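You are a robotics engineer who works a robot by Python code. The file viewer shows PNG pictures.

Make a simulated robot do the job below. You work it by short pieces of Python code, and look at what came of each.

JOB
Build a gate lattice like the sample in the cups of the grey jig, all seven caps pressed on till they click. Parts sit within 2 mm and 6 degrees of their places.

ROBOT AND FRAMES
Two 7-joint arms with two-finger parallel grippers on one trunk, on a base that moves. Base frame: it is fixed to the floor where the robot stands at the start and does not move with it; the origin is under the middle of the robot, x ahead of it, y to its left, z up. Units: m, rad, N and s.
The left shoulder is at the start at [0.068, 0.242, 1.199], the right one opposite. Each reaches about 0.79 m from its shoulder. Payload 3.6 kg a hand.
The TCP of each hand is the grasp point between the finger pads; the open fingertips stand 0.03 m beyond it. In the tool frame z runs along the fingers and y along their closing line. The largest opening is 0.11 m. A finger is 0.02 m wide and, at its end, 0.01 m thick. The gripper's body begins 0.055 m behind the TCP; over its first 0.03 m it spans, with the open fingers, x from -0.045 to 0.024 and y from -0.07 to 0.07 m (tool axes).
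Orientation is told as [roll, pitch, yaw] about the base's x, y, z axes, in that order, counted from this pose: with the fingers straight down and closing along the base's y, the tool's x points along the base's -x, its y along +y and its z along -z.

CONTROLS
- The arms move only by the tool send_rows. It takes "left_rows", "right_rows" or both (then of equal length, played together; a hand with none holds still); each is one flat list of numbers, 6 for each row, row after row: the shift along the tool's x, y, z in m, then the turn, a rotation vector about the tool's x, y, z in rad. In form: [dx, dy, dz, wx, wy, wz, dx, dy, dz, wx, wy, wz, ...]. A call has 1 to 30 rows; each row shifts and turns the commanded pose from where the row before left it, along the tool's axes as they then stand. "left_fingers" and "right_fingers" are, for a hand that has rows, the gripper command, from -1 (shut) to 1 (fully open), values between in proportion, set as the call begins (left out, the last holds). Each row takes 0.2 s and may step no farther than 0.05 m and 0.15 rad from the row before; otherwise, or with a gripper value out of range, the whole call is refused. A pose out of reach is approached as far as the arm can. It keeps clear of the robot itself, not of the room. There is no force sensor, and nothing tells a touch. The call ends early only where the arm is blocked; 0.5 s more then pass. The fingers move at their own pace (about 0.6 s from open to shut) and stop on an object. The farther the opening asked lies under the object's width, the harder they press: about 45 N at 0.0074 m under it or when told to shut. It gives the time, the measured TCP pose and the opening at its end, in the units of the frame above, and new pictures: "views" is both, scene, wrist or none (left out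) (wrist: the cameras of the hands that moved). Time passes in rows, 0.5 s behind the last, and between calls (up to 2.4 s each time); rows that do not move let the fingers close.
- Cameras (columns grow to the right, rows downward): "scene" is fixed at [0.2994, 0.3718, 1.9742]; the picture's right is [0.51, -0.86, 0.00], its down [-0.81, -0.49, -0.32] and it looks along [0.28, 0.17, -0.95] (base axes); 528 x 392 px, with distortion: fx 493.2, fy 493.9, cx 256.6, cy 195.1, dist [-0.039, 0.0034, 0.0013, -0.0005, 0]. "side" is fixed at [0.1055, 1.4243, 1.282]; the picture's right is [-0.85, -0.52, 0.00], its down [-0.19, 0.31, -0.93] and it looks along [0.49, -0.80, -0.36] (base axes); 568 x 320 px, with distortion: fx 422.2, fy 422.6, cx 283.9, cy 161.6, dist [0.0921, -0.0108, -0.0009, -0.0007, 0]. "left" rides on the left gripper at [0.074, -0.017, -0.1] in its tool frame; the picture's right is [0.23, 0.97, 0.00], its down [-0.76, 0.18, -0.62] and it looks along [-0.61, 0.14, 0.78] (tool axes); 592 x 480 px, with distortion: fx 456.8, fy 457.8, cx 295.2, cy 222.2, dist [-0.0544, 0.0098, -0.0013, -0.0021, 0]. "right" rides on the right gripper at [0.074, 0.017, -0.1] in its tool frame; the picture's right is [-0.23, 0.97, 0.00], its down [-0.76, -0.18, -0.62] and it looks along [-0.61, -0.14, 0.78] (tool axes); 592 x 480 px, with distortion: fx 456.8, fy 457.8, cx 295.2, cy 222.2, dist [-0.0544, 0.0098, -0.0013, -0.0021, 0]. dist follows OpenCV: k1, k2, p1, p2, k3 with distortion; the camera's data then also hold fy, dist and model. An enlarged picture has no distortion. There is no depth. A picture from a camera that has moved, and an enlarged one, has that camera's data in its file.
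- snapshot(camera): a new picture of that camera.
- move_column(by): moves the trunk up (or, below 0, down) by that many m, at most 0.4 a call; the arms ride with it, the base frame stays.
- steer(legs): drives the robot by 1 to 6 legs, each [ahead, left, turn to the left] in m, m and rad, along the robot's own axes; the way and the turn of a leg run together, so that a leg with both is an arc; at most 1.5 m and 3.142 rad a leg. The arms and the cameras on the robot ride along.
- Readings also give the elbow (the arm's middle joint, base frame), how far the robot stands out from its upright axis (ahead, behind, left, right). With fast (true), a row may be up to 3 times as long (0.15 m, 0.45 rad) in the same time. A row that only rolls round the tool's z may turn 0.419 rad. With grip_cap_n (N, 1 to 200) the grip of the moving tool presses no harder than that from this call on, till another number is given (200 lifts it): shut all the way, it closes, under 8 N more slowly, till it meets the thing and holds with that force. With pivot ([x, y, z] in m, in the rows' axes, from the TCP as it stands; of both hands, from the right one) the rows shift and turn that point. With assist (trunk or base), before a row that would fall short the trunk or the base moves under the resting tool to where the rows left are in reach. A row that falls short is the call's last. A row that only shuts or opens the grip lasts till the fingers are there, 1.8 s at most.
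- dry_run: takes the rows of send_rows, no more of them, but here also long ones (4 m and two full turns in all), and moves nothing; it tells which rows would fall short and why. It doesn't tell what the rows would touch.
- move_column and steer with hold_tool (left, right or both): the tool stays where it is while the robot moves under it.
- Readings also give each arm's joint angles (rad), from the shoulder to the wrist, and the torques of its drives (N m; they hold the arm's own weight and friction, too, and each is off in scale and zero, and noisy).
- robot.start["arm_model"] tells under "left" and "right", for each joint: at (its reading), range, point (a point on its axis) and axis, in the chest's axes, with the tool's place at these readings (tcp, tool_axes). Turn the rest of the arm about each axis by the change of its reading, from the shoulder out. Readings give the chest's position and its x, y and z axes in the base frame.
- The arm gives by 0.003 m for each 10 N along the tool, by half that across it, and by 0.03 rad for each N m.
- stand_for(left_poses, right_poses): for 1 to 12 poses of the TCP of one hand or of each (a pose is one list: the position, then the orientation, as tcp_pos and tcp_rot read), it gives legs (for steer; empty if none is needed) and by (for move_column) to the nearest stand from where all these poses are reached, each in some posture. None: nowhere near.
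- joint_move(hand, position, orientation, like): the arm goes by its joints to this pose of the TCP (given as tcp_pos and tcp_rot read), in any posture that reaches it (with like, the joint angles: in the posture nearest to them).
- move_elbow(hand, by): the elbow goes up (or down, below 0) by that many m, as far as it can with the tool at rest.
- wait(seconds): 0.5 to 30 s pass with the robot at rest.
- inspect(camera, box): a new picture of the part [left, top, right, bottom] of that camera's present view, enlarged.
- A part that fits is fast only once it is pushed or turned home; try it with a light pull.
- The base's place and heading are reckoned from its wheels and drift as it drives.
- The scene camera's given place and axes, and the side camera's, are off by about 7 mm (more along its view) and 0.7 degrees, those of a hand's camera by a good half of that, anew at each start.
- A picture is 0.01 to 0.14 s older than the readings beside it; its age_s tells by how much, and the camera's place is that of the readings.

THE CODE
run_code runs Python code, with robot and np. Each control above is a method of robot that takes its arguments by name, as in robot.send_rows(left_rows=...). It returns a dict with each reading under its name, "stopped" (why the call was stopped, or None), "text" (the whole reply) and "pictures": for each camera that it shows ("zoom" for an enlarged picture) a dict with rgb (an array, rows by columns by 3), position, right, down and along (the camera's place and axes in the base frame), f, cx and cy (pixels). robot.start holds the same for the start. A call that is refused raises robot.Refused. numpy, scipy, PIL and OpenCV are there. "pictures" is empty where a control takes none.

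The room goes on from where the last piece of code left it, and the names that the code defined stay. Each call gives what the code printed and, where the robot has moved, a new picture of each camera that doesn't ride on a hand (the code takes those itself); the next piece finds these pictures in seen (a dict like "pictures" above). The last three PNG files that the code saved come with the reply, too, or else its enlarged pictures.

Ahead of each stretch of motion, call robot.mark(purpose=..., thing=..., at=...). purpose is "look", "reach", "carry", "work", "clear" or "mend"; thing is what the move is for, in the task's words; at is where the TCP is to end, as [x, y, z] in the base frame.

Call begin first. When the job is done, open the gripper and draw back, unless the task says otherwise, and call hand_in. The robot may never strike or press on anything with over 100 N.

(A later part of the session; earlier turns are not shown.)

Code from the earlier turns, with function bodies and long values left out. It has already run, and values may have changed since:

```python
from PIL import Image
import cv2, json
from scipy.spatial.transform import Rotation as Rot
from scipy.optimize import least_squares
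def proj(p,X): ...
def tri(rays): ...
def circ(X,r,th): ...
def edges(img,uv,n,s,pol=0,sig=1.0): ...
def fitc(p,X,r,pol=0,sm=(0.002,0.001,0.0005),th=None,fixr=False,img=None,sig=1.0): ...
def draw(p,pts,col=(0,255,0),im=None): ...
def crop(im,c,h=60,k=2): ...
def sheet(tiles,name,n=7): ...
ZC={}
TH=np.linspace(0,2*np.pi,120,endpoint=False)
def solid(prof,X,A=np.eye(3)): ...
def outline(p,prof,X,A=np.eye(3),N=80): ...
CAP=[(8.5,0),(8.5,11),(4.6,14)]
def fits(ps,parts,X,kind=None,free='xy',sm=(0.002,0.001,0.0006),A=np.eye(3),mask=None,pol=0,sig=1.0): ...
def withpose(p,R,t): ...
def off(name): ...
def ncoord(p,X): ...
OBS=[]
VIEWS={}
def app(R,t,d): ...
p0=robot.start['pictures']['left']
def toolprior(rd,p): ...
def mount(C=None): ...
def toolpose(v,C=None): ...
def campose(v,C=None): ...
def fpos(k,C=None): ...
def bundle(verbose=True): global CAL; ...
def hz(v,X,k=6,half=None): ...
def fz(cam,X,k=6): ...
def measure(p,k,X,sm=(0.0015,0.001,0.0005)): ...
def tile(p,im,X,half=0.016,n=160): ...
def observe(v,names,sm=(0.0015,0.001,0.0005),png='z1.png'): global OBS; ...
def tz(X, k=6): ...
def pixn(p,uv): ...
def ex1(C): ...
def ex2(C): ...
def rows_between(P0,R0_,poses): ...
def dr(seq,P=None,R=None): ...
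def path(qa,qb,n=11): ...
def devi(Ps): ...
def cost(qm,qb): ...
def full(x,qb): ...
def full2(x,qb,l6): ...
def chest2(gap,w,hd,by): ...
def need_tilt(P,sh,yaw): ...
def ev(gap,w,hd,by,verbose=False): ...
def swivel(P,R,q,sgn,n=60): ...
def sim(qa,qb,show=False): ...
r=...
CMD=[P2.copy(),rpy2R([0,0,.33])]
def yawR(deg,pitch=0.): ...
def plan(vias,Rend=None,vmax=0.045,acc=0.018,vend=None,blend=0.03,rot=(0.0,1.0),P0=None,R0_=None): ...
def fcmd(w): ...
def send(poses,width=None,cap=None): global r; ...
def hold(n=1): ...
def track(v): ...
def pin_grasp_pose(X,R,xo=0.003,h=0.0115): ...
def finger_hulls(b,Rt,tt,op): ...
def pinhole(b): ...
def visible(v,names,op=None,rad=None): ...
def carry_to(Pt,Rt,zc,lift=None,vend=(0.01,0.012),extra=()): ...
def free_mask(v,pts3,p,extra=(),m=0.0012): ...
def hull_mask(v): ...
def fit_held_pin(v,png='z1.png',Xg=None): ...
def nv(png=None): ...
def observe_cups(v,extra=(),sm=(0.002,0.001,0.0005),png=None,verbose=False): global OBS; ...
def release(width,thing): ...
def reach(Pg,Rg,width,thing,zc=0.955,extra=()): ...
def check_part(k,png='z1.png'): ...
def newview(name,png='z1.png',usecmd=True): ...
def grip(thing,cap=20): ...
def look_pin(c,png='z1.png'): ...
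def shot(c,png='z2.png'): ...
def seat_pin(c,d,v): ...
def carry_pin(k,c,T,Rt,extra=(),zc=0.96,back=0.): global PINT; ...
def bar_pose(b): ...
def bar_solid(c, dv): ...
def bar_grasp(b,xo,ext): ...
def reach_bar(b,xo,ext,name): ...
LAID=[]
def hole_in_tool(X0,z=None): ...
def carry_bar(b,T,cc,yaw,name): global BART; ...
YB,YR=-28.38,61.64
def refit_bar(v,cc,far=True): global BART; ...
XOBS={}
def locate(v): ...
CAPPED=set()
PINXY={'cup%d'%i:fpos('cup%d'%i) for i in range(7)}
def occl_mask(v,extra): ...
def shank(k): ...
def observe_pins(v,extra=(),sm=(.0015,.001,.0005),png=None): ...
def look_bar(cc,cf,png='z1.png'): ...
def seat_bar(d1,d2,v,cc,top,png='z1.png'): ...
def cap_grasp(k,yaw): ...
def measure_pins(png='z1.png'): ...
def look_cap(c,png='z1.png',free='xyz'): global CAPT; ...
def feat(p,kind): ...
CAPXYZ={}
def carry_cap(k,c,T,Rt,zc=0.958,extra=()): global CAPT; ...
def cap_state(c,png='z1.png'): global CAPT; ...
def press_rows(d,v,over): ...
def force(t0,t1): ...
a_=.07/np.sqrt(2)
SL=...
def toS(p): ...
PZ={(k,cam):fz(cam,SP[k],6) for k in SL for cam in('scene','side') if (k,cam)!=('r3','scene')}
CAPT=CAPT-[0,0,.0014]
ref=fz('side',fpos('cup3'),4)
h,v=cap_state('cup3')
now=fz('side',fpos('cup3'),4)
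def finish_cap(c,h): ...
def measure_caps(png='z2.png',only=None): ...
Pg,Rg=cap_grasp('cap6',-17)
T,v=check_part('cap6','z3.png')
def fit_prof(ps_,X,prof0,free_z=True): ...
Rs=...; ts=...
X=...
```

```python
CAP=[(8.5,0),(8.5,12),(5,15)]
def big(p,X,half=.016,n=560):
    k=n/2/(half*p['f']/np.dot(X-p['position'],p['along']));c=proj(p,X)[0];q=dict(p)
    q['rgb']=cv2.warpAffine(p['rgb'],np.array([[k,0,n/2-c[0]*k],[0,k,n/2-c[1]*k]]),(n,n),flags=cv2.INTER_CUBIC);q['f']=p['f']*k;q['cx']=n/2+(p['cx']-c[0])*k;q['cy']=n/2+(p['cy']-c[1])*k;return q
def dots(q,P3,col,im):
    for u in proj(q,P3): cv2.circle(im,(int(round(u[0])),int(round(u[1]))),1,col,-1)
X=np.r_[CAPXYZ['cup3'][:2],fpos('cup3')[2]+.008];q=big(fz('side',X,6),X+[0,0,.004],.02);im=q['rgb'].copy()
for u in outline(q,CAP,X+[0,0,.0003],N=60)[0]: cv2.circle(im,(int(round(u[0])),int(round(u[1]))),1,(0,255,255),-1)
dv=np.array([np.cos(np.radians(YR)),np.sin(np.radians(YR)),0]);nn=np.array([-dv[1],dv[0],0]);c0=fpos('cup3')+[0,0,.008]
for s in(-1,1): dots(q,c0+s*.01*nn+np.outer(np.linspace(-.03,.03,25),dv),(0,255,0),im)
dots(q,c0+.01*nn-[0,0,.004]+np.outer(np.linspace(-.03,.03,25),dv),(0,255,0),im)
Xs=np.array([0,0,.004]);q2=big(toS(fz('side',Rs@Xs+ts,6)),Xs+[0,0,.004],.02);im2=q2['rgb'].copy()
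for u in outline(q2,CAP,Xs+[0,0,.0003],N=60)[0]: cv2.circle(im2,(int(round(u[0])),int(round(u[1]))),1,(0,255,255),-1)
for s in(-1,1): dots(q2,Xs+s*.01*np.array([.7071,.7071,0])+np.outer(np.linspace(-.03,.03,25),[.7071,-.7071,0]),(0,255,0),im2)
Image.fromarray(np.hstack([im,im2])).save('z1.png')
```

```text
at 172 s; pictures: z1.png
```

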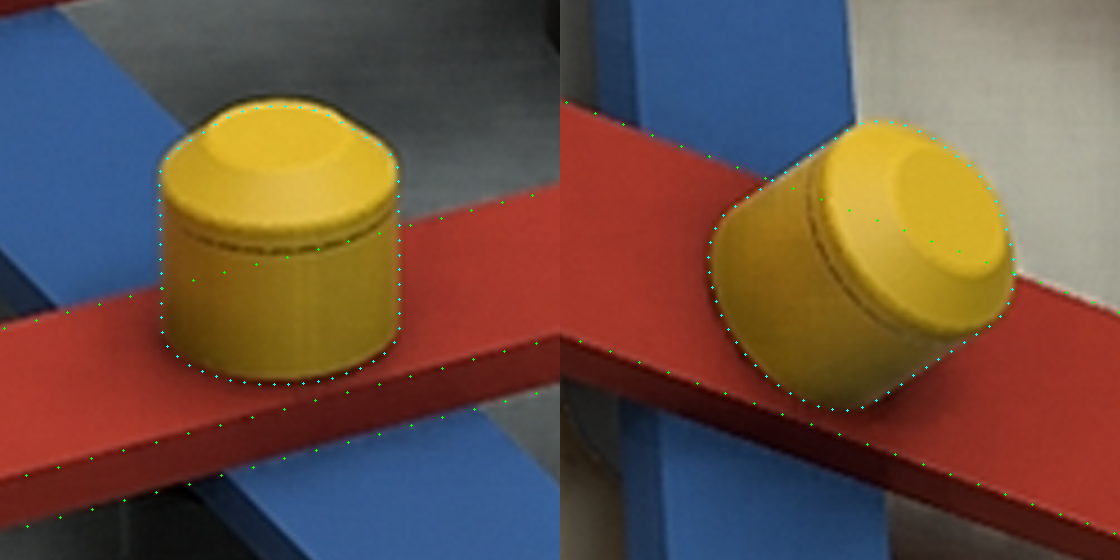

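```python
def bar_lift(ref,now,c):
    """vertical shift of the red bar beside pin c between two side pictures, mm"""
    dv=np.array([np.cos(np.radians(YR)),np.sin(np.radians(YR)),0]);nn=np.array([-dv[1],dv[0],0]);out=[]
    sg={'cup0':(-1,1),'cup1':(-1,),'cup2':(1,),'cup3':(-1,1),'cup4':(-1,),'cup5':(1,),'cup6':(-1,1)}[c]
    for s in sg:
        P3=fpos(c)+[0,0,.008]+.01*nn+np.outer(s*np.linspace(.018,.04,12),dv);uv=proj(ref,P3);n=np.tile([0,1.],(12,1));sc_=ref['f']/np.dot(P3[0]-ref['position'],ref['along'])
        ok=free_mask(VLAST,P3,ref)
        if ok.sum()<3: continue
        f_=lambda p:(p['rgb'][...,:1].astype(float))
        E0,g0=edges(f_(ref),uv,n,.0015*sc_,-1);E1,g1=edges(f_(now),uv-[0,.001*sc_],n,.0024*sc_,-1)
        out.append(float(np.median((E0-E1)[ok,1])/sc_/0.91*1e3))
    return np.round(out,2)
def press_cap(c,d,v,over=.008):
    global CAPT,VLAST
    ref=fz('side',fpos(c),5)
    tr=track(v)[0];a=CMD[0]+np.r_[-(d[:2]-0.2*tr[:2]),0];h=d[2]-.0085
    zs=list(-(h-np.array([.010,.007,.004,.0])))+[-h-over*.45,-h-over*.8,-h-over,-h-over]
    ps=[(a+[0,0,z],CMD[1].copy()) for z in zs];t0=r['left_joint torques']
    robot.mark(purpose='work',thing='press the cap on till it clicks',at=(a-[0,0,h]).tolist())
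    send(ps);h1,v=cap_state(c,None or 'z1.png');print(force(t0,r['left_joint torques'])[:3])
    Rt,tt=toolpose(v);X=tt+Rt@CAPT;ph=hz(v,X+[0,0,.005],half=0.02)
    o=fits(ph,[CAP],X,'capr',free='z',sm=(0.002,0.001,0.0006,0.0004),mask=hull_mask(v),pol=-1,sig=1.2);CAPT=Rt.T@(o['X']-tt)
    gap=o['X'][2]-fpos(c)[2]-.008;print('gap under press mm %.2f'%(gap*1e3));assert gap<.0016
    up=track(v)[0][2]-min(tr[2],.001)+.0028
    robot.mark(purpose='work',thing='light pull on the cap, to check that it holds',at=(CMD[0]+[0,0,up]).tolist())
    send([(CMD[0]+[0,0,up*s],CMD[1].copy()) for s in(.45,.8,1)]);h2,v=cap_state(c,'z1.png');VLAST=v
    now=fz('side',fpos(c),5);Image.fromarray(np.hstack([ref['rgb'],now['rgb']])).save('z2.png');lift=bar_lift(ref,now,c);print('cap rose %.2f mm, bar rose'%((h2[2]-gap)*1e3),lift)
    return h2
grip('second cap',cap=200);assert 0.013<r['left_opening']<0.018
d,v=carry_cap('cap6','cup6',T,yawR(-17));assert np.linalg.norm(d[:2])<.002
h=press_cap('cup6',d,v)
```

```text
t 172.1 rows 1 read-cmd mm [ 0.1 -0.9 -0.4] mrad [-0.  2. -4.] open 0.0154 q [ 2.03  0.15  2.22  2.08 -1.29 -0.96 -1.33] elz 1.28 
t 175.3 rows 14 read-cmd mm [-1.6 -0.9  0.7] mrad [-2.  3. -4.] open 0.0154 q [ 2.22  1.17  1.5   1.99 -1.22 -1.33 -2.23] elz 1.25 
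v63 nfeat 1 cap-pin xy, height over red bar [ 0.05 -0.24 11.91] e 0.033 [29, 19] in tool [-0.6   0.04 34.27] track [-0.46 -0.09  0.61 -0.78  0.78 -1.36]
t 177.0 rows 8 read-cmd mm [ 1.  -0.4  7.1] mrad [ 5.  2. -3.] open 0.0154 q [ 2.21  1.19  1.54  1.97 -1.22 -1.28 -2.25] elz 1.24 
v64 cap by tool [ 0.65  0.27 -0.07] slip up mm -0.03 track [ 0.3   0.01  8.03  4.81  1.32 -3.16] torques [1.29, -4.11, -1.15, 0.21, -0.19, 0.08, 0.01]
('F xyz', array([ -2.6,   0.7, -17.1]), 'Fz only -16.3')
gap under press mm -0.10
t 177.9 rows 3 read-cmd mm [-0.8  1.1 -1.2] mrad [ 0.  4. -2.] open 0.0154 q [ 2.21  1.18  1.53  1.98 -1.22 -1.29 -2.24] elz 1.24 
v65 cap by tool [0.16 0.11 1.23] slip up mm 0.02 track [-0.12  0.01 -0.86  0.03  3.35 -2.56] torques [-1.58, -8.82, -5.41, -0.86, 0.0, -0.11, -0.03]
cap rose 1.33 mm, bar rose [0.57 0.41]
at 178 s; pictures: scene, side, z3.png, z1.png, z2.png
```

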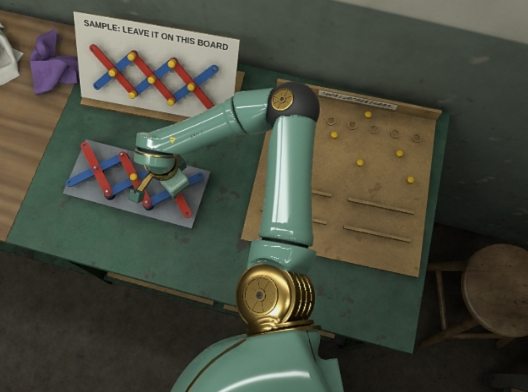

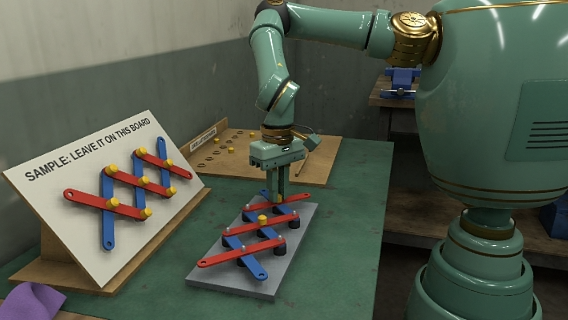

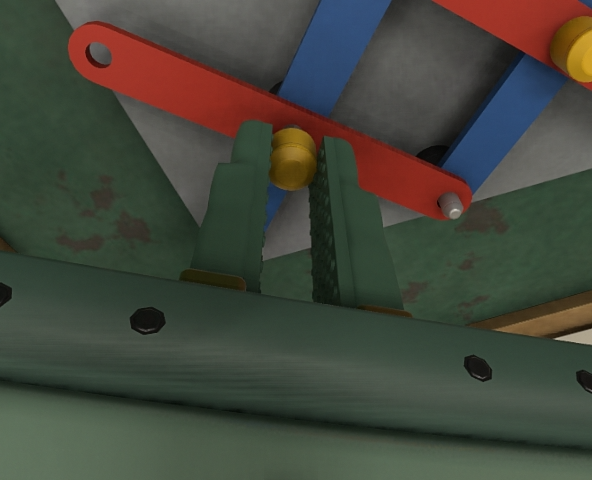

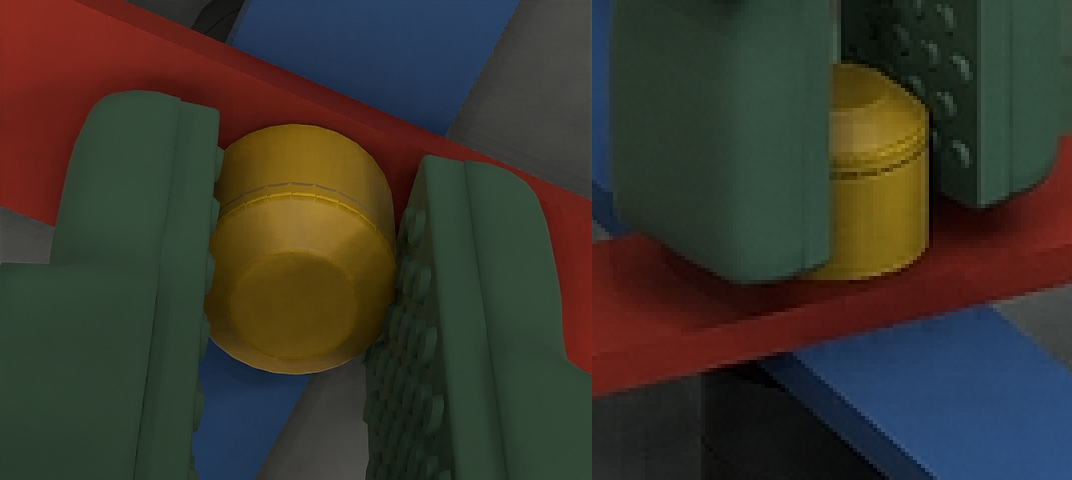

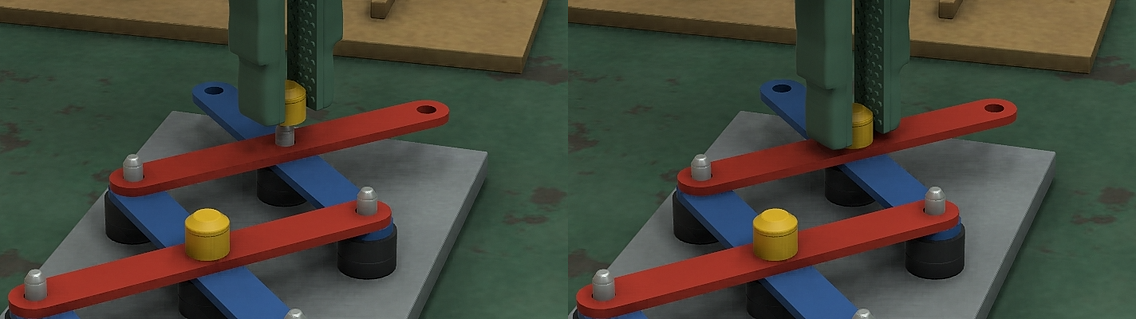

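```python
import inspect as _i
def press_cap(c,d,v,over=.0085):
    global CAPT,VLAST
    ref=fz('side',fpos(c),5)
    tr=track(v)[0];a=CMD[0]+np.r_[-(d[:2]-0.2*tr[:2]),0];h=d[2]-.0085
    zs=list(-(h-np.array([.010,.007,.004,.0])))+[-h-over*.45,-h-over*.8,-h-over]
    ps=[(a+[0,0,z],CMD[1].copy()) for z in zs];t0=r['left_joint torques']
    robot.mark(purpose='work',thing='press the cap on till it clicks',at=(a-[0,0,h]).tolist())
    send(ps);h1,v=cap_state(c,'z1.png');print(force(t0,r['left_joint torques'])[:3])
    Rt,tt=toolpose(v);X=tt+Rt@CAPT;ph=hz(v,X+[0,0,.005],half=0.02)
    o=fits(ph,[CAP],X,'capr',free='z',sm=(0.002,0.001,0.0006,0.0004),mask=hull_mask(v),pol=-1,sig=1.2);CAPT=Rt.T@(o['X']-tt)
    gap=o['X'][2]-fpos(c)[2]-.008;print('gap under press mm %.2f'%(gap*1e3));assert gap<.0013
    up=track(v)[0][2]+.0029
    robot.mark(purpose='work',thing='light pull on the cap, to check that it holds',at=(CMD[0]+[0,0,up]).tolist())
    send([(CMD[0]+[0,0,up*s],CMD[1].copy()) for s in(.45,.8,1)]);h2,v=cap_state(c,'z1.png');VLAST=v
    now=fz('side',fpos(c),5);Image.fromarray(np.hstack([ref['rgb'],now['rgb']])).save('z2.png');lift=bar_lift(ref,now,c);print('cap rose %.2f mm, bar rose'%((h2[2]-gap)*1e3),lift)
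    return h2
def next_cap(cprev,h,k,c,name,yaw=19,yawj=19,extra=()):
    finish_cap(cprev,h);CAPXYZ[cprev]=PINXY[cprev]+[0,0,.0085]
    Pg,Rg=cap_grasp(k,yaw);reach(Pg,Rg,None,name,zc=0.96,extra=extra)
    T,v=check_part(k,'z3.png');measure_caps('z1.png');measure_pins('z2.png');assert abs(T[1])<.002 and abs(T[0])<.002
    grip(name,cap=200);assert 0.013<r['left_opening']<0.018
    d,v=carry_cap(k,c,T+[0,0,.0006],yawR(yawj),zc=.96,extra=extra);assert np.linalg.norm(d[:2])<.0022
    return press_cap(c,d,v)
h=next_cap('cup6',h,'cap3','cup0','third cap')
```

```text
t 178.4 rows 1 read-cmd mm [-0.   0.2 -0.1] mrad [ 1.  4. -2.] open 0.0154 q [ 2.21  1.18  1.54  1.97 -1.22 -1.29 -2.24] elz 1.24 
t 179.0 rows 1 read-cmd mm [ 1.7 -0.9 -0.2] mrad [ 1.  4. -4.] open 0.0275 q [ 2.21  1.18  1.53  1.98 -1.22 -1.29 -2.24] elz 1.25 
t 182.4 rows 15 read-cmd mm [-0.6 -1.5 -0.9] mrad [-1.  3. -4.] open 0.0275 q [ 1.96  0.24  2.18  1.67 -1.53 -1.05 -0.28] elz 1.26 
cap3 [-0.41  0.11  0.  ] e 0.096 b -0.09 
v66 cap3 in tool [-0.1   0.79 32.32] track [ 0.17 -0.77 -0.18 -0.31  0.98 -2.13]
cup3 cap xy off cup [0.31 0.1 ] gap 1.12 e 0.096 b 0.05
cup6 cap xy off cup [ 0.09 -0.22] gap 1.07 e 0.077 b 0.04
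cup0 [-0.06 -0.19 -0.27] e 0.082
cup1 [ 0.2   0.2  -0.08] e 0.082
cup2 [ 0.21 -0.48 -0.3 ] e 0.093
cup4 [ 0.15 -0.38 -0.14] e 0.076
cup5 [ 0.19 -0.09 -0.17] e 0.102
t 183.2 rows 1 read-cmd mm [-0.6 -1.2 -0.7] mrad [-4.  3.  3.] open 0.0154 q [ 1.96  0.24  2.18  1.67 -1.53 -1.05 -0.27] elz 1.26 
t 187.5 rows 19 read-cmd mm [ 0.2 -1.7 -0.3] mrad [-2. -1.  1.] open 0.0154 q [ 2.26  1.81  1.08  1.07 -0.94 -1.77 -1.12] elz 1.16 
v67 nfeat 1 cap-pin xy, height over red bar [ 0.14 -1.31 13.46] e 0.063 [30, 7] in tool [-0.15 -0.15 32.6 ] track [ 0.01 -1.16  0.63 -0.74 -0.92  1.3 ]
t 189.1 rows 7 read-cmd mm [-0.3 -0.5  8.4] mrad [ 7.  1. -1.] open 0.0154 q [ 2.29  1.83  1.08  1.04 -0.96 -1.72 -1.13] elz 1.15 
v68 cap by tool [-0.05 -0.17  1.18] slip up mm 0.10 track [ 0.03 -1.3   9.82  5.45  1.13 -0.46] torques [-1.57, -3.87, -0.75, -0.47, -0.15, 0.11, -0.05]
('F xyz', array([ -1.9,   2.6, -18.7]), 'Fz only -17.5')
gap under press mm 1.24
t 190.2 rows 3 read-cmd mm [ 0.6 -1.1 -2.5] mrad [1. 0. 0.] open 0.0154 q [ 2.28  1.83  1.08  1.05 -0.95 -1.74 -1.13] elz 1.15 
v69 cap by tool [ 0.44 -0.03  2.62] slip up mm 0.08 track [ 0.47 -0.97 -1.52 -0.27 -0.3   1.69] torques [-8.69, -11.01, -5.08, 0.42, 0.05, -0.04, 0.05]
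cap rose 1.38 mm, bar rose [-1.07 -0.82]
at 190 s; pictures: scene, side, z3.png, z1.png, z2.png
```

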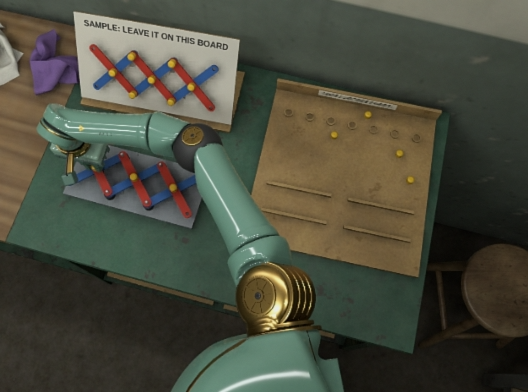

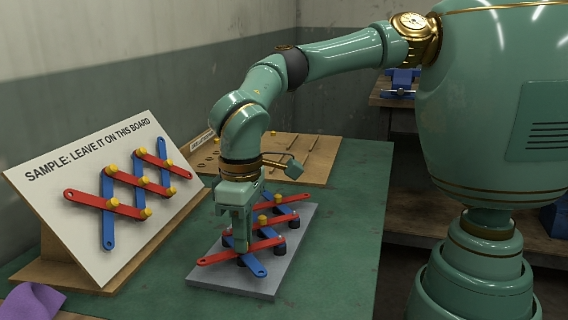

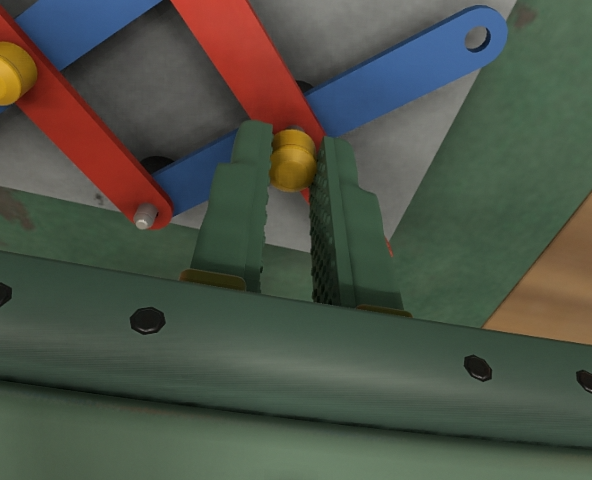

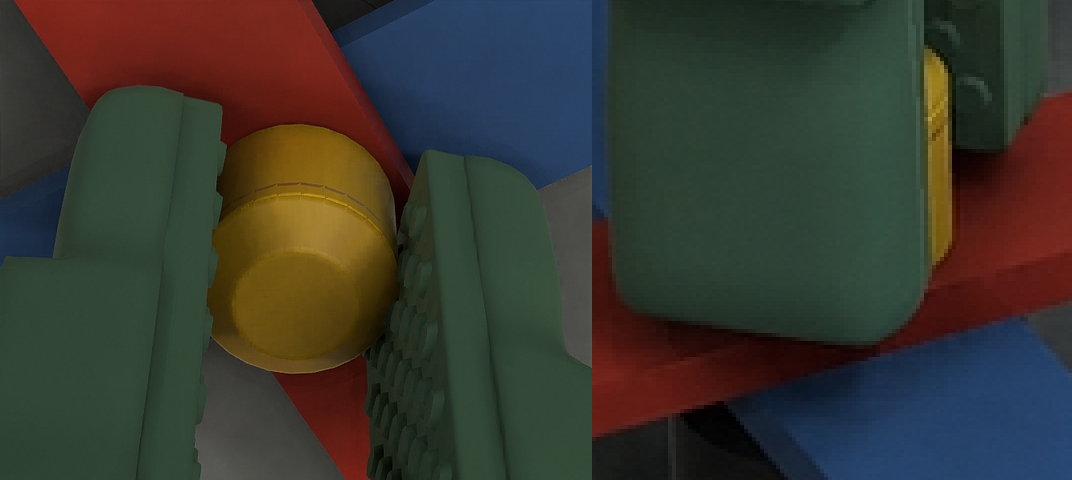

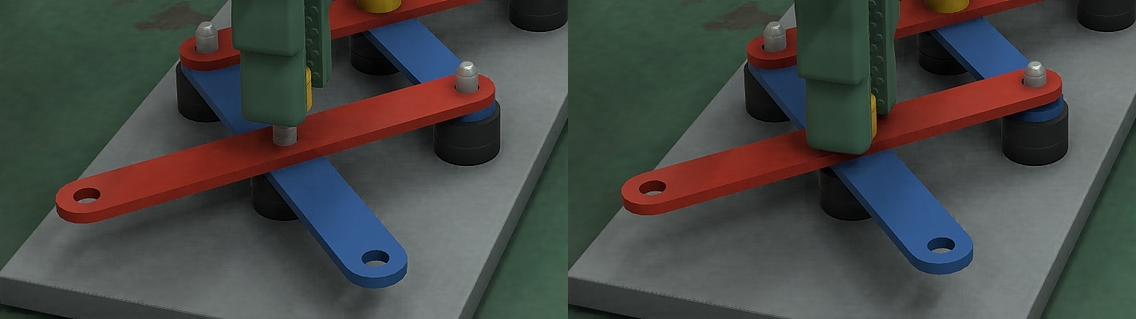

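```python
finish_cap('cup0',h);CAPXYZ['cup0']=PINXY['cup0']+[0,0,.0085]
Pg,Rg=cap_grasp('cap1',19);reach(Pg,Rg,None,'fourth cap',zc=0.96)
T,v=check_part('cap1','z3.png');measure_caps('z1.png');measure_pins('z2.png')
dB=np.array([np.cos(np.radians(YB)),np.sin(np.radians(YB)),0]);dR=np.array([np.cos(np.radians(YR)),np.sin(np.radians(YR)),0])
FREE={'b1':fpos('cup0')-.07*dB+[0,0,.004],'b3':fpos('cup6')+.07*dB+[0,0,.004],'r1':fpos('cup0')+.07*dR+[0,0,.008],'r3':fpos('cup6')-.07*dR+[0,0,.008]}
def free_holes(cams=('scene','side')):
    out={}
    for k,X in FREE.items():
        rays=[]
        for cam in cams:
            p=fz(cam,X,6);Xn,rr,e,E=fitc(p,X,.0043,pol=0,sm=(.0009,.0006,.0005),fixr=True,sig=.8);dv=Xn-p['position'];rays.append((p['position'],dv/np.linalg.norm(dv)))
        Y,e=tri(rays);out[k]=Y;print(k,((Y-X)*1e3).round(2),'miss %.2f'%(e[0]*1e3))
    return out
free_holes()
for k in sorted(CAPPED):
    X=fpos(k)+[0,0,.008];print(k,fit_prof([fz(c,X+[0,0,.007],6) for c in('side','scene')],X+[0,0,.0005],CAP))
```

```text
t 190.7 rows 1 read-cmd mm [ 0.3 -0.5 -0. ] mrad [1. 0. 0.] open 0.0154 q [ 2.29  1.83  1.08  1.05 -0.95 -1.73 -1.13] elz 1.15 
t 191.2 rows 1 read-cmd mm [ 0.6 -0.5 -0.2] mrad [1. 0. 0.] open 0.0275 q [ 2.29  1.83  1.08  1.05 -0.96 -1.73 -1.13] elz 1.15 
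t 195.4 rows 18 read-cmd mm [-0.8 -0.4 -0. ] mrad [1. 0. 0.] open 0.0275 q [ 1.94  0.5   2.13  1.46 -1.61 -1.1  -0.3 ] elz 1.25 
cap1 [-0.01  0.04  0.  ] e 0.136 b -0.10 BAD
ring0 [ 0.41 -0.63  0.  ] e 0.017 b -0.00 
ring2 [ 0.   -0.09  0.  ] e 0.017 b -0.01 
v70 cap1 in tool [-1.    0.63 33.4 ] track [-1.   -0.98  0.9   0.39 -0.36  2.32]
cup0 cap xy off cup [-0.19 -0.25] gap 0.93 e 0.090 b 0.03
cup3 cap xy off cup [0.32 0.09] gap 1.12 e 0.099 b 0.05
cup6 cap xy off cup [ 0.08 -0.21] gap 1.05 e 0.082 b 0.04
cup1 [ 0.21  0.16 -0.08] e 0.066
cup2 [ 0.2  -0.51 -0.33] e 0.135
cup4 [ 0.14 -0.39 -0.14] e 0.074
cup5 [ 0.19 -0.1  -0.15] e 0.100
b1 [-0.1  -0.59  0.31] miss 0.06
b3 [-0.41 -0.7   0.39] miss 0.02
r1 [-0.42 -0.39  0.29] miss 0.04
r3 [ 0.09 -0.4   0.34] miss 0.06
cup0 (array([-0.18, -0.23,  0.15,  8.48, 12.41,  4.44, 16.02]), np.float64(0.074))
cup3 (array([ 0.32,  0.2 ,  0.12,  8.48, 12.4 ,  4.9 , 15.78]), np.float64(0.08))
cup6 (array([ 0.08, -0.15,  0.  ,  8.45, 12.72,  5.26, 15.59]), np.float64(0.066))
at 195 s; pictures: scene, side, z3.png, z1.png, z2.png
```

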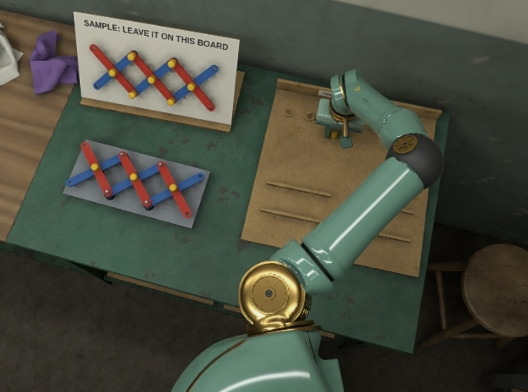

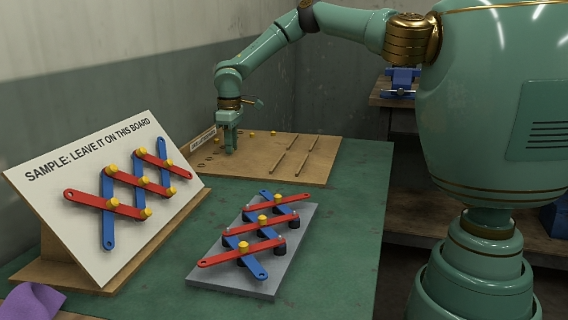

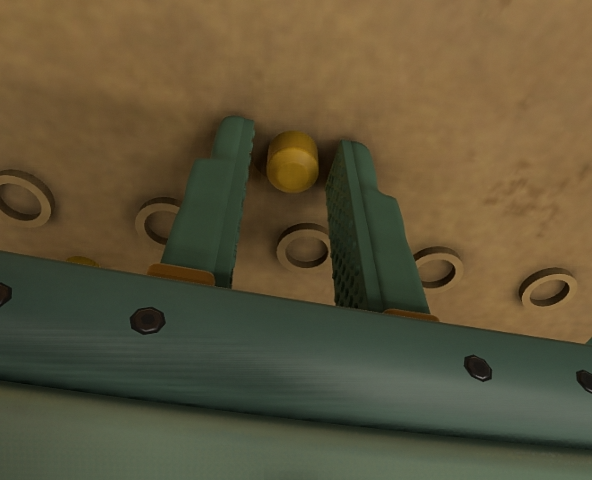

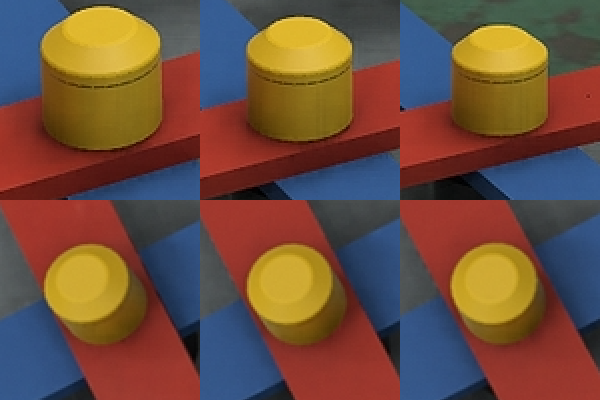

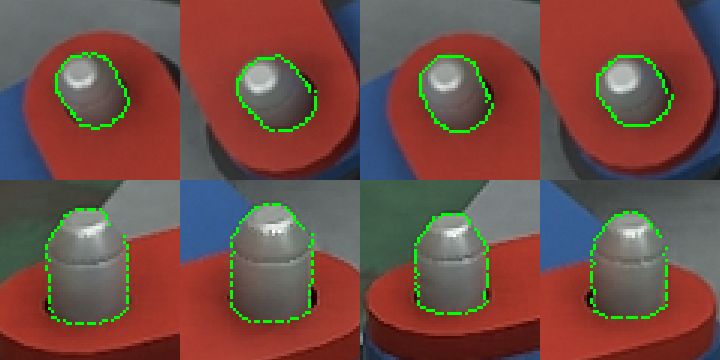

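```python
def bar_lift(ref,now,c):
    out=[];sg={'cup0':(-1,1),'cup1':(-1,),'cup2':(1,),'cup3':(-1,1),'cup4':(-1,),'cup5':(1,),'cup6':(-1,1)}[c]
    for s in sg:
        P3=fpos(c)+[0,0,.007]+np.outer(s*np.linspace(.026,.04,8),dR);uv=proj(ref,P3);sc_=ref['f']/np.dot(P3[0]-ref['position'],ref['along']);z=[]
        for p in(ref,now):
            a=p['rgb'].astype(float);m=np.clip((a[...,0]/(a[...,1]+a[...,2]+10)-.8)*5,0,1);h=int(.012*sc_);cs=[]
            for u,w in uv.astype(int): col=m[w-h:w+h,u];cs.append(w-h+(col*np.arange(len(col))).sum()/max(col.sum(),1e-6))
            z.append(np.array(cs))
        out.append(float(np.median(z[0]-z[1])/sc_/.91*1e3))
    return np.round(out,2)
grip('fourth cap',cap=200);assert 0.013<r['left_opening']<0.018
d,v=carry_cap('cap1','cup1',T,yawR(19),zc=.96);assert np.linalg.norm(d[:2])<.0022
h=press_cap('cup1',d,v)
```

```text
t 196.2 rows 1 read-cmd mm [-1.1  0.2 -0.6] mrad [1. 0. 0.] open 0.0153 q [ 1.94  0.5   2.13  1.46 -1.61 -1.1  -0.3 ] elz 1.25 
t 200.2 rows 17 read-cmd mm [-0.3 -0.6 -0. ] mrad [1. 0. 0.] open 0.0153 q [ 2.39  1.6   1.12  1.22 -1.16 -1.6  -1.15] elz 1.19 
Traceback (most recent call last):
  File "code100", line 13, in <module>
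    d,v=carry_cap('cap1','cup1',T,yawR(19),zc=.96);assert np.linalg.norm(d[:2])<.0022
        ~~~~~~~~~^^^^^^^^^^^^^^^^^^^^^^^^^^^^^^^^^
  File "code86", line 39, in carry_cap
    d,v,Tn=look_cap(c);CAPT=Tn;return d,v
           ~~~~~~~~^^^
  File "code86", line 20, in look_cap
    o=fits([ph,psd],[CAP],X,'capr',free=free,sm=(0.0015,0.001,0.0006,0.0004),mask=hull_mask(v),pol=-1,sig=1.2)
  File "code16", line 58, in fits
    return dict(X=X,A=A,e=float(np.median(abs(so.fun))),bias=float(np.median(so.fun)),E=[np.concatenate([d[2] for d in D if d[0] is p]) for p in ps])
                                                                                         ~~~~~~~~~~~~~~^^^^^^^^^^^^^^^^^^^^^^^^^^^^^^^^
ValueError: need at least one array to concatenate
at 200 s; pictures: scene, side, z3.png
```

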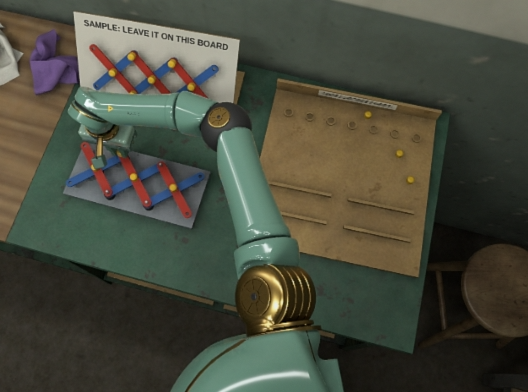

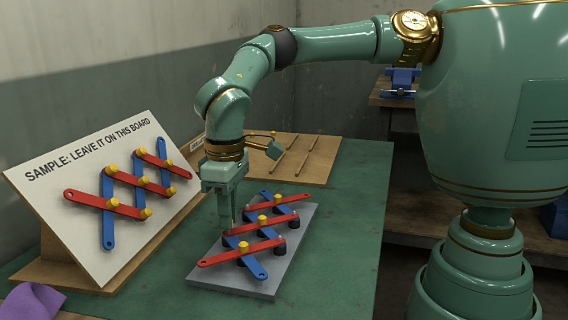

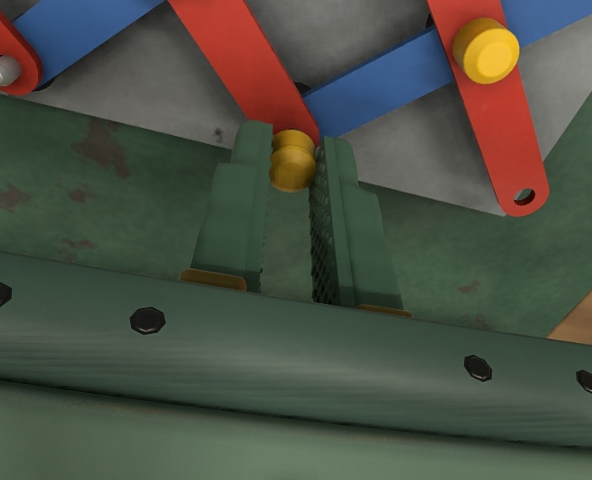

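```python
import io,contextlib
FREEM={'b1':FREE['b1']+[-.0001,-.00059,.00031],'b3':FREE['b3']+[-.00041,-.0007,.00039],'r1':FREE['r1']+[-.00042,-.00039,.00029],'r3':FREE['r3']+[.00009,-.0004,.00034]}
def localize_jig(v):
    for sm in((0.0015,0.001,0.0005),(0.0006,0.0004)):
        Rt,tt=toolpose(v);ex=[solid(CAP,tt+Rt@CAPT)]+[solid(CAP,PINXY[k]+[0,0,.008]) for k in CAPPED]
        observe_cups(v,ex+LAID,sm=sm)
        with contextlib.redirect_stdout(io.StringIO()): observe_pins(v,ex,sm=sm)
        R,t=campose(v)
        for k in CAPPED:
            X=CAPXYZ[k].copy();X[2]=fpos(k)[2]+.0087;n=ncoord(withpose(p0,R,t),X+[0,0,.007])
            if abs(n[0])>.6 or not -.45<n[1]<.1: continue
            p=hz(v,X+[0,0,.007],half=0.018);pts,nn,H=outline(p,CAP,X);mk=occl_mask(v,ex[:1])
            if mk(0,p,pts,nn,0).mean()<.5: continue
            o=fits(p,[CAP],X,'capr',free='xy',sm=sm,mask=mk,pol=-1,sig=2)
            if o['e']<.2: XOBS[v].append((X+[0,0,.007],ncoord(p,o['X']+[0,0,.007]),.00025))
        for k,X in FREEM.items():
            n=ncoord(withpose(p0,R,t),X)
            if abs(n[0])>.6 or not -.45<n[1]<.15: continue
            p=hz(v,X,half=.012)
            if free_mask(v,circ(X,.0043,TH),p,ex).mean()<.95: continue
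            Xn,rr,e,E=fitc(p,X,.0043,pol=0,sm=sm,fixr=True,sig=2)
            if e<.1: XOBS[v].append((X,ncoord(p,Xn),.0003))
        locate(v)
def look_cap(c,png='z1.png'):
    v=nv('z3.png');localize_jig(v);Rt,tt=toolpose(v);X=tt+Rt@CAPT
    ph=hz(v,X+[0,0,.005],half=0.02);psd=fz('side',X,6);pts,nn,H=outline(psd,CAP,X)
    ps_=[ph,psd] if hull_mask(v)(1,psd,pts,nn,0).sum()>=14 else [ph]
    o=fits(ps_,[CAP],X,'capr',free='xyz',sm=(0.0015,0.001,0.0006,0.0004),mask=hull_mask(v),pol=-1,sig=1.2)
    d=o['X']-PINXY[c];Tn=Rt.T@(o['X']-tt)
    print(v,'nfeat',len(XOBS[v])+len([1 for q in OBS if q[0]==v]),'cap-pin xy, height over red bar',((d-[0,0,.008])*1e3).round(2),'e %.3f'%o['e'],[len(E) for E in o['E']],'in tool',(Tn*1e3).round(2),'track',(np.r_[track(v)]*1e3).round(2))
    im=draw(psd,outline(psd,CAP,o['X'],N=40)[0]);Image.fromarray(np.hstack([draw(ph,o['E'][0])[:480],crop(im,proj(psd,o['X'])[0],60,4)])).save(png)
    return d,v,Tn
def cap_state(c,png='z1.png'):
    v=nv(None);VIEWS[v]=toolprior(r,robot.snapshot(camera='left')['pictures']['left']);localize_jig(v)
    Rt,tt=toolpose(v);X=tt+Rt@CAPT;ph=hz(v,X+[0,0,.005],half=0.02);psd=fz('side',X,6);h=X-PINXY[c]-[0,0,.008]
    print(v,'cap by tool',(h*1e3).round(2),'track',(np.r_[track(v)]*1e3).round(2))
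    Image.fromarray(np.hstack([ph['rgb'][:480],crop(psd['rgb'],proj(psd,X)[0],60,4)])).save(png);return h,v
d,v,CAPT=look_cap('cup1')
```

```text
v72 nfeat 3 cap-pin xy, height over red bar [-0.83 -0.84 12.11] e 0.028 [30] in tool [-1.18  0.05 34.12] track [-0.96 -0.94  0.33 -0.19  0.54  1.19]
at 200 s; pictures: z3.png, z1.png
```

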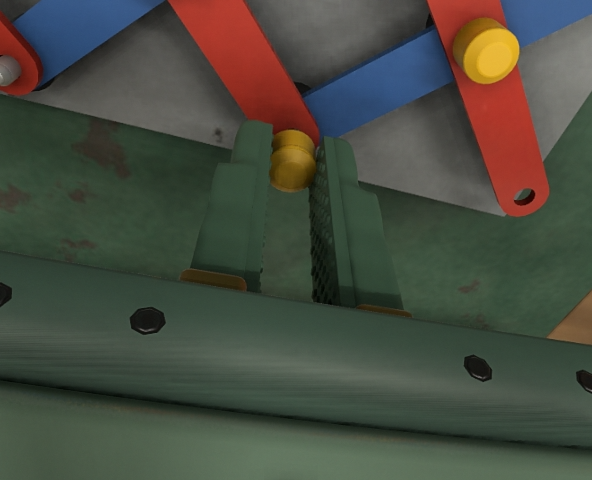

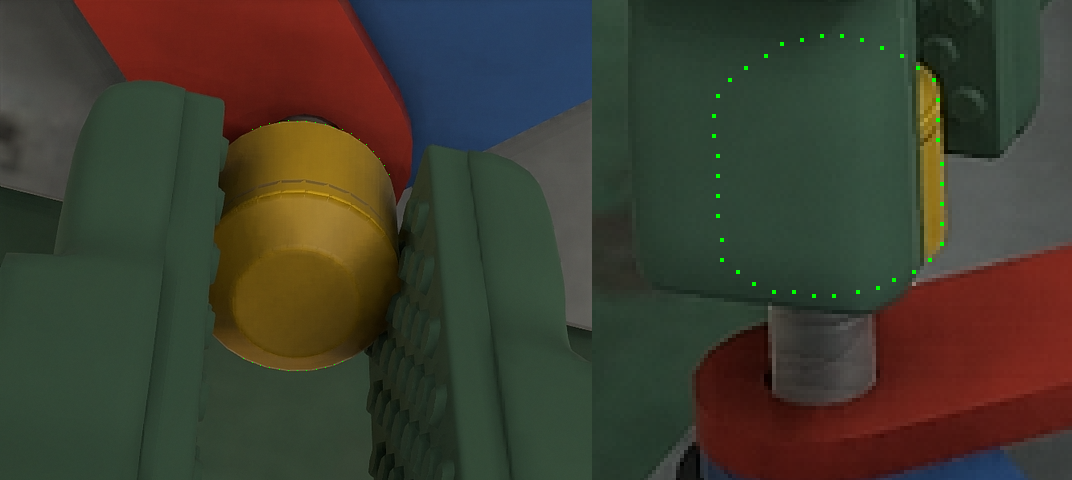

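```python
h=press_cap('cup1',d,v)
```

```text
t 201.8 rows 7 read-cmd mm [-0.7 -0.3  7.8] mrad [5. 2. 0.] open 0.0153 q [ 2.41  1.62  1.14  1.2  -1.19 -1.55 -1.16] elz 1.19 
v73 cap by tool [0.15 0.39 0.06] track [-0.6  -0.54  8.38  5.15  0.96 -0.45]
('F xyz', array([ -1.5,   4.4, -18.8]), 'Fz only -16.8')
gap under press mm 0.03
t 202.7 rows 3 read-cmd mm [ 0.1 -1.  -1.5] mrad [-0.  1.  2.] open 0.0153 q [ 2.4   1.61  1.13  1.21 -1.18 -1.57 -1.15] elz 1.18 
v74 cap by tool [ 0.28 -0.05  2.45] track [-0.49 -0.79 -0.48 -0.53  0.25  2.61]
cap rose 2.42 mm, bar rose [1.53]
at 203 s; pictures: scene, side, z1.png, z2.png
```

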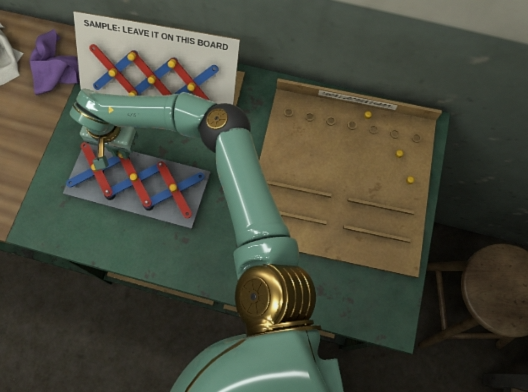

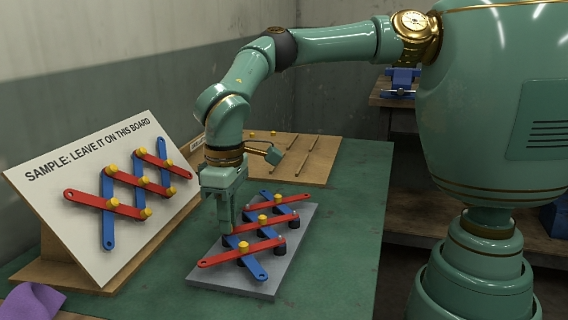

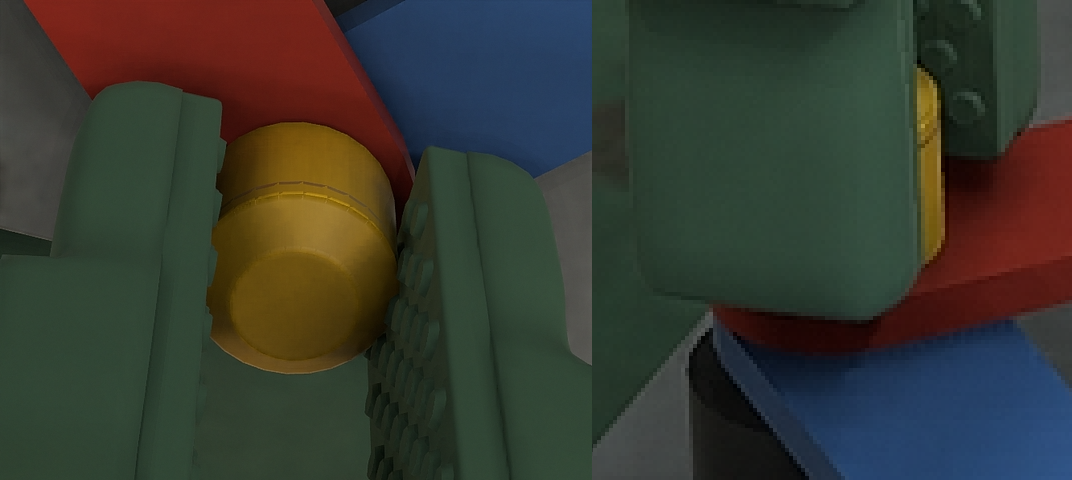

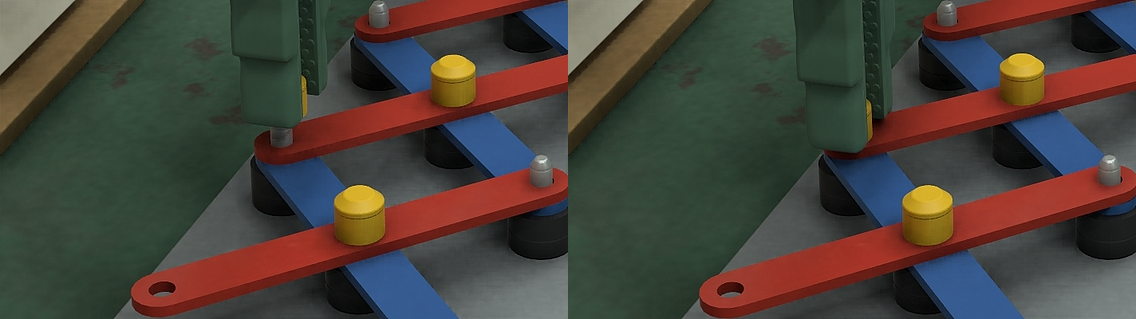

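```python
h=next_cap('cup1',h,'cap2','cup2','fifth cap')
```

```text
t 203.2 rows 1 read-cmd mm [-0.4 -0.6  0. ] mrad [-1.  2.  2.] open 0.0153 q [ 2.4   1.62  1.14  1.2  -1.18 -1.56 -1.16] elz 1.18 
t 203.8 rows 1 read-cmd mm [ 0.  -0.5 -0.3] mrad [-1.  2.  2.] open 0.0273 q [ 2.4   1.62  1.14  1.2  -1.18 -1.56 -1.16] elz 1.18 
t 208.0 rows 19 read-cmd mm [ 0.7 -1.7 -0.7] mrad [1. 3. 2.] open 0.0273 q [ 1.74  0.63  2.2   0.81 -1.7  -1.34  0.25] elz 1.19 
cap2 [0.13 0.79 0.  ] e 0.092 b -0.06 
ring3 [0.29 0.96 0.  ] e 0.017 b 0.03 
ring4 [0.16 1.01 0.  ] e 0.018 b 0.03 
v75 cap2 in tool [-0.77  1.45 33.01] track [-0.29 -1.76  0.51  0.13  0.63  2.34]
cup0 cap xy off cup [-0.16 -0.25] gap 0.91 e 0.083 b 0.04
cup1 cap xy off cup [0.4  0.03] gap 0.53 e 0.083 b -0.03
cup3 cap xy off cup [0.29 0.11] gap 1.11 e 0.100 b 0.04
cup6 cap xy off cup [ 0.06 -0.2 ] gap 1.08 e 0.072 b 0.04
cup2 [ 0.22 -0.54 -0.35] e 0.130
cup4 [ 0.14 -0.39 -0.14] e 0.072
cup5 [ 0.17 -0.1  -0.13] e 0.101
t 208.6 rows 1 read-cmd mm [ 0.9 -2.  -0.2] mrad [1. 3. 2.] open 0.0156 q [ 1.74  0.63  2.2   0.81 -1.7  -1.34  0.25] elz 1.19 
t 213.1 rows 20 read-cmd mm [ 1.4 -1.1 -0.9] mrad [-1.  2.  2.] open 0.0156 q [ 2.45  1.66  1.    1.49 -1.02 -1.67 -1.44] elz 1.18 
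v76 nfeat 5 cap-pin xy, height over red bar [ 1.22 -0.49 12.71] e 0.036 [30] in tool [-1.36  0.13 33.84] track [ 0.72 -0.8   0.43 -0.58  0.42  1.5 ]
t 214.6 rows 7 read-cmd mm [ 0.5 -0.3  8.2] mrad [10.  2.  2.] open 0.0156 q [ 2.48  1.67  1.01  1.48 -1.03 -1.61 -1.46] elz 1.18 
v77 cap by tool [ 0.05  0.26 -0.14] track [ 0.7  -0.68  8.29  8.34  2.56  2.16]
('F xyz', array([ -3.9,   0.3, -15. ]), 'Fz only -14.8')
gap under press mm -0.17
t 215.5 rows 3 read-cmd mm [ 0.8  0.  -1.9] mrad [4. 1. 3.] open 0.0156 q [ 2.47  1.67  1.01  1.48 -1.03 -1.63 -1.46] elz 1.17 
v78 cap by tool [0.03 0.23 1.16] track [ 0.65 -0.57 -1.57  4.32  1.62  3.21]
cap rose 1.33 mm, bar rose [0.88]
at 216 s; pictures: scene, side, z3.png, z1.png, z2.png
```

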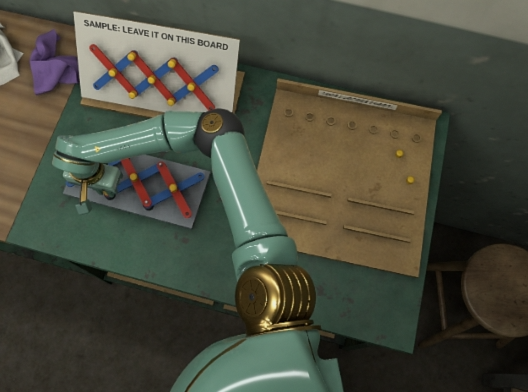

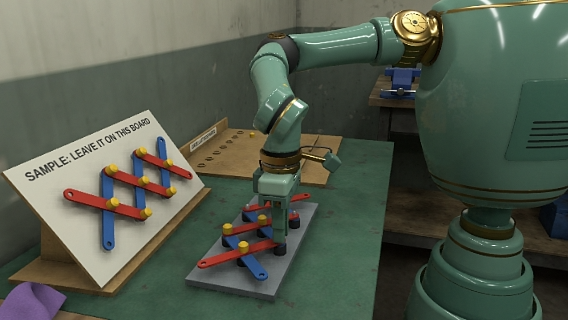

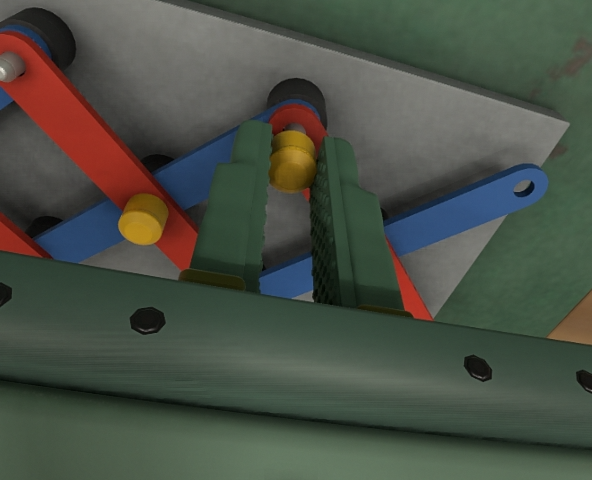

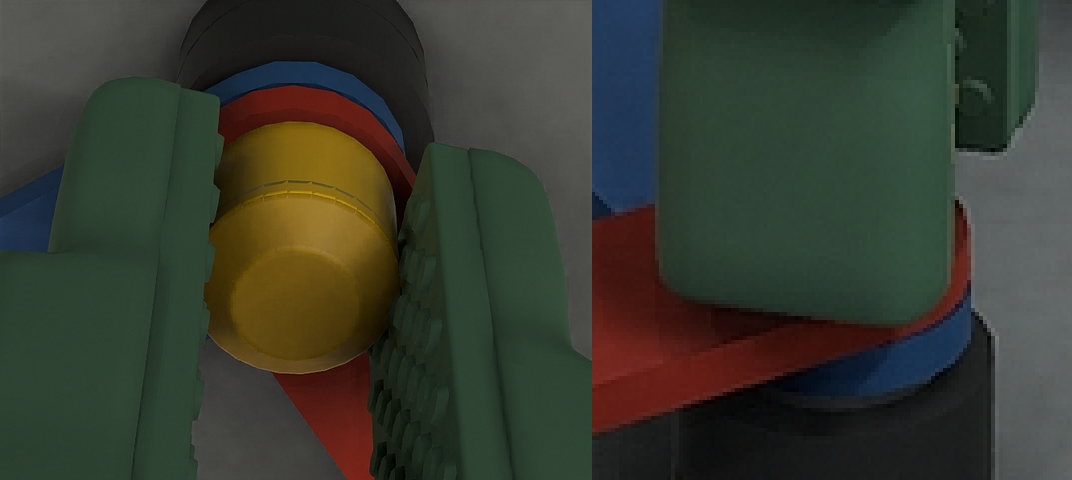

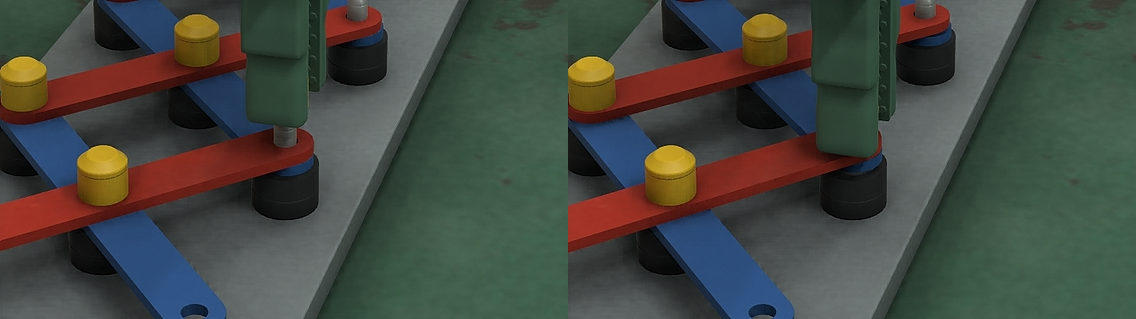

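```python
h=next_cap('cup2',h,'cap4','cup4','sixth cap')
```

```text
t 216.0 rows 1 read-cmd mm [ 1.1  0.1 -0.8] mrad [2. 5. 3.] open 0.0156 q [ 2.47  1.67  1.01  1.48 -1.03 -1.62 -1.46] elz 1.17 
t 216.6 rows 1 read-cmd mm [ 1.5 -2.4 -0.1] mrad [-4. -0.  2.] open 0.0268 q [ 2.47  1.67  1.01  1.48 -1.03 -1.64 -1.45] elz 1.17 
t 221.4 rows 21 read-cmd mm [ 0.3 -0.5 -0.9] mrad [-4.  1.  2.] open 0.0268 q [ 1.88  0.28  2.24  1.23 -1.72 -1.15  0.2 ] elz 1.23 
cap4 [-0.71  0.5   0.  ] e 0.084 b -0.08 
v79 cap4 in tool [ 0.39  1.22 32.68] track [ 0.73 -0.95  0.18 -2.17 -0.01  1.48]
cup0 cap xy off cup [-0.15 -0.24] gap 0.94 e 0.088 b 0.04
cup1 cap xy off cup [0.39 0.03] gap 0.54 e 0.075 b -0.03
cup2 cap xy off cup [ 0.07 -0.38] gap 0.87 e 0.120 b 0.08
cup3 cap xy off cup [0.22 0.15] gap 1.11 e 0.101 b 0.05
cup6 cap xy off cup [ 0.07 -0.2 ] gap 1.06 e 0.080 b 0.04
cup4 [ 0.14 -0.38 -0.15] e 0.076
cup5 [ 0.17 -0.1  -0.17] e 0.086
t 222.1 rows 1 read-cmd mm [ 0.5 -0.4 -0.7] mrad [-4. -0.  2.] open 0.0155 q [ 1.88  0.28  2.24  1.23 -1.72 -1.15  0.2 ] elz 1.23 
t 226.2 rows 18 read-cmd mm [ 1.   0.2 -0.2] mrad [1. 3. 2.] open 0.0155 q [ 2.51  1.26  1.28  1.67 -1.42 -1.27 -1.38] elz 1.25 
v80 nfeat 2 cap-pin xy, height over red bar [ 1.32  0.14 11.64] e 0.025 [30] in tool [-0.35  0.11 34.48] track [ 0.7  -0.23  0.34  0.84  1.4   0.96]
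t 227.8 rows 7 read-cmd mm [0.4 0.5 7.2] mrad [ 8.  2. -1.] open 0.0155 q [ 2.5   1.28  1.31  1.67 -1.42 -1.22 -1.4 ] elz 1.25 
v81 cap by tool [ 0.23  0.53 -0.65] track [0.76 0.08 7.69 8.49 0.56 0.31]
('F xyz', array([ -2.9,  -1.9, -15.3]), 'Fz only -17.3')
gap under press mm -0.74
t 228.7 rows 3 read-cmd mm [ 2.2  0.7 -2.3] mrad [ 3.  5. -1.] open 0.0155 q [ 2.5   1.27  1.31  1.67 -1.42 -1.23 -1.39] elz 1.25 
v82 cap by tool [0.47 0.43 0.06] track [ 1.14  0.14 -2.1   3.68  4.41  1.68]
cap rose 0.80 mm, bar rose [0.36]
at 229 s; pictures: scene, side, z3.png, z1.png, z2.png
```

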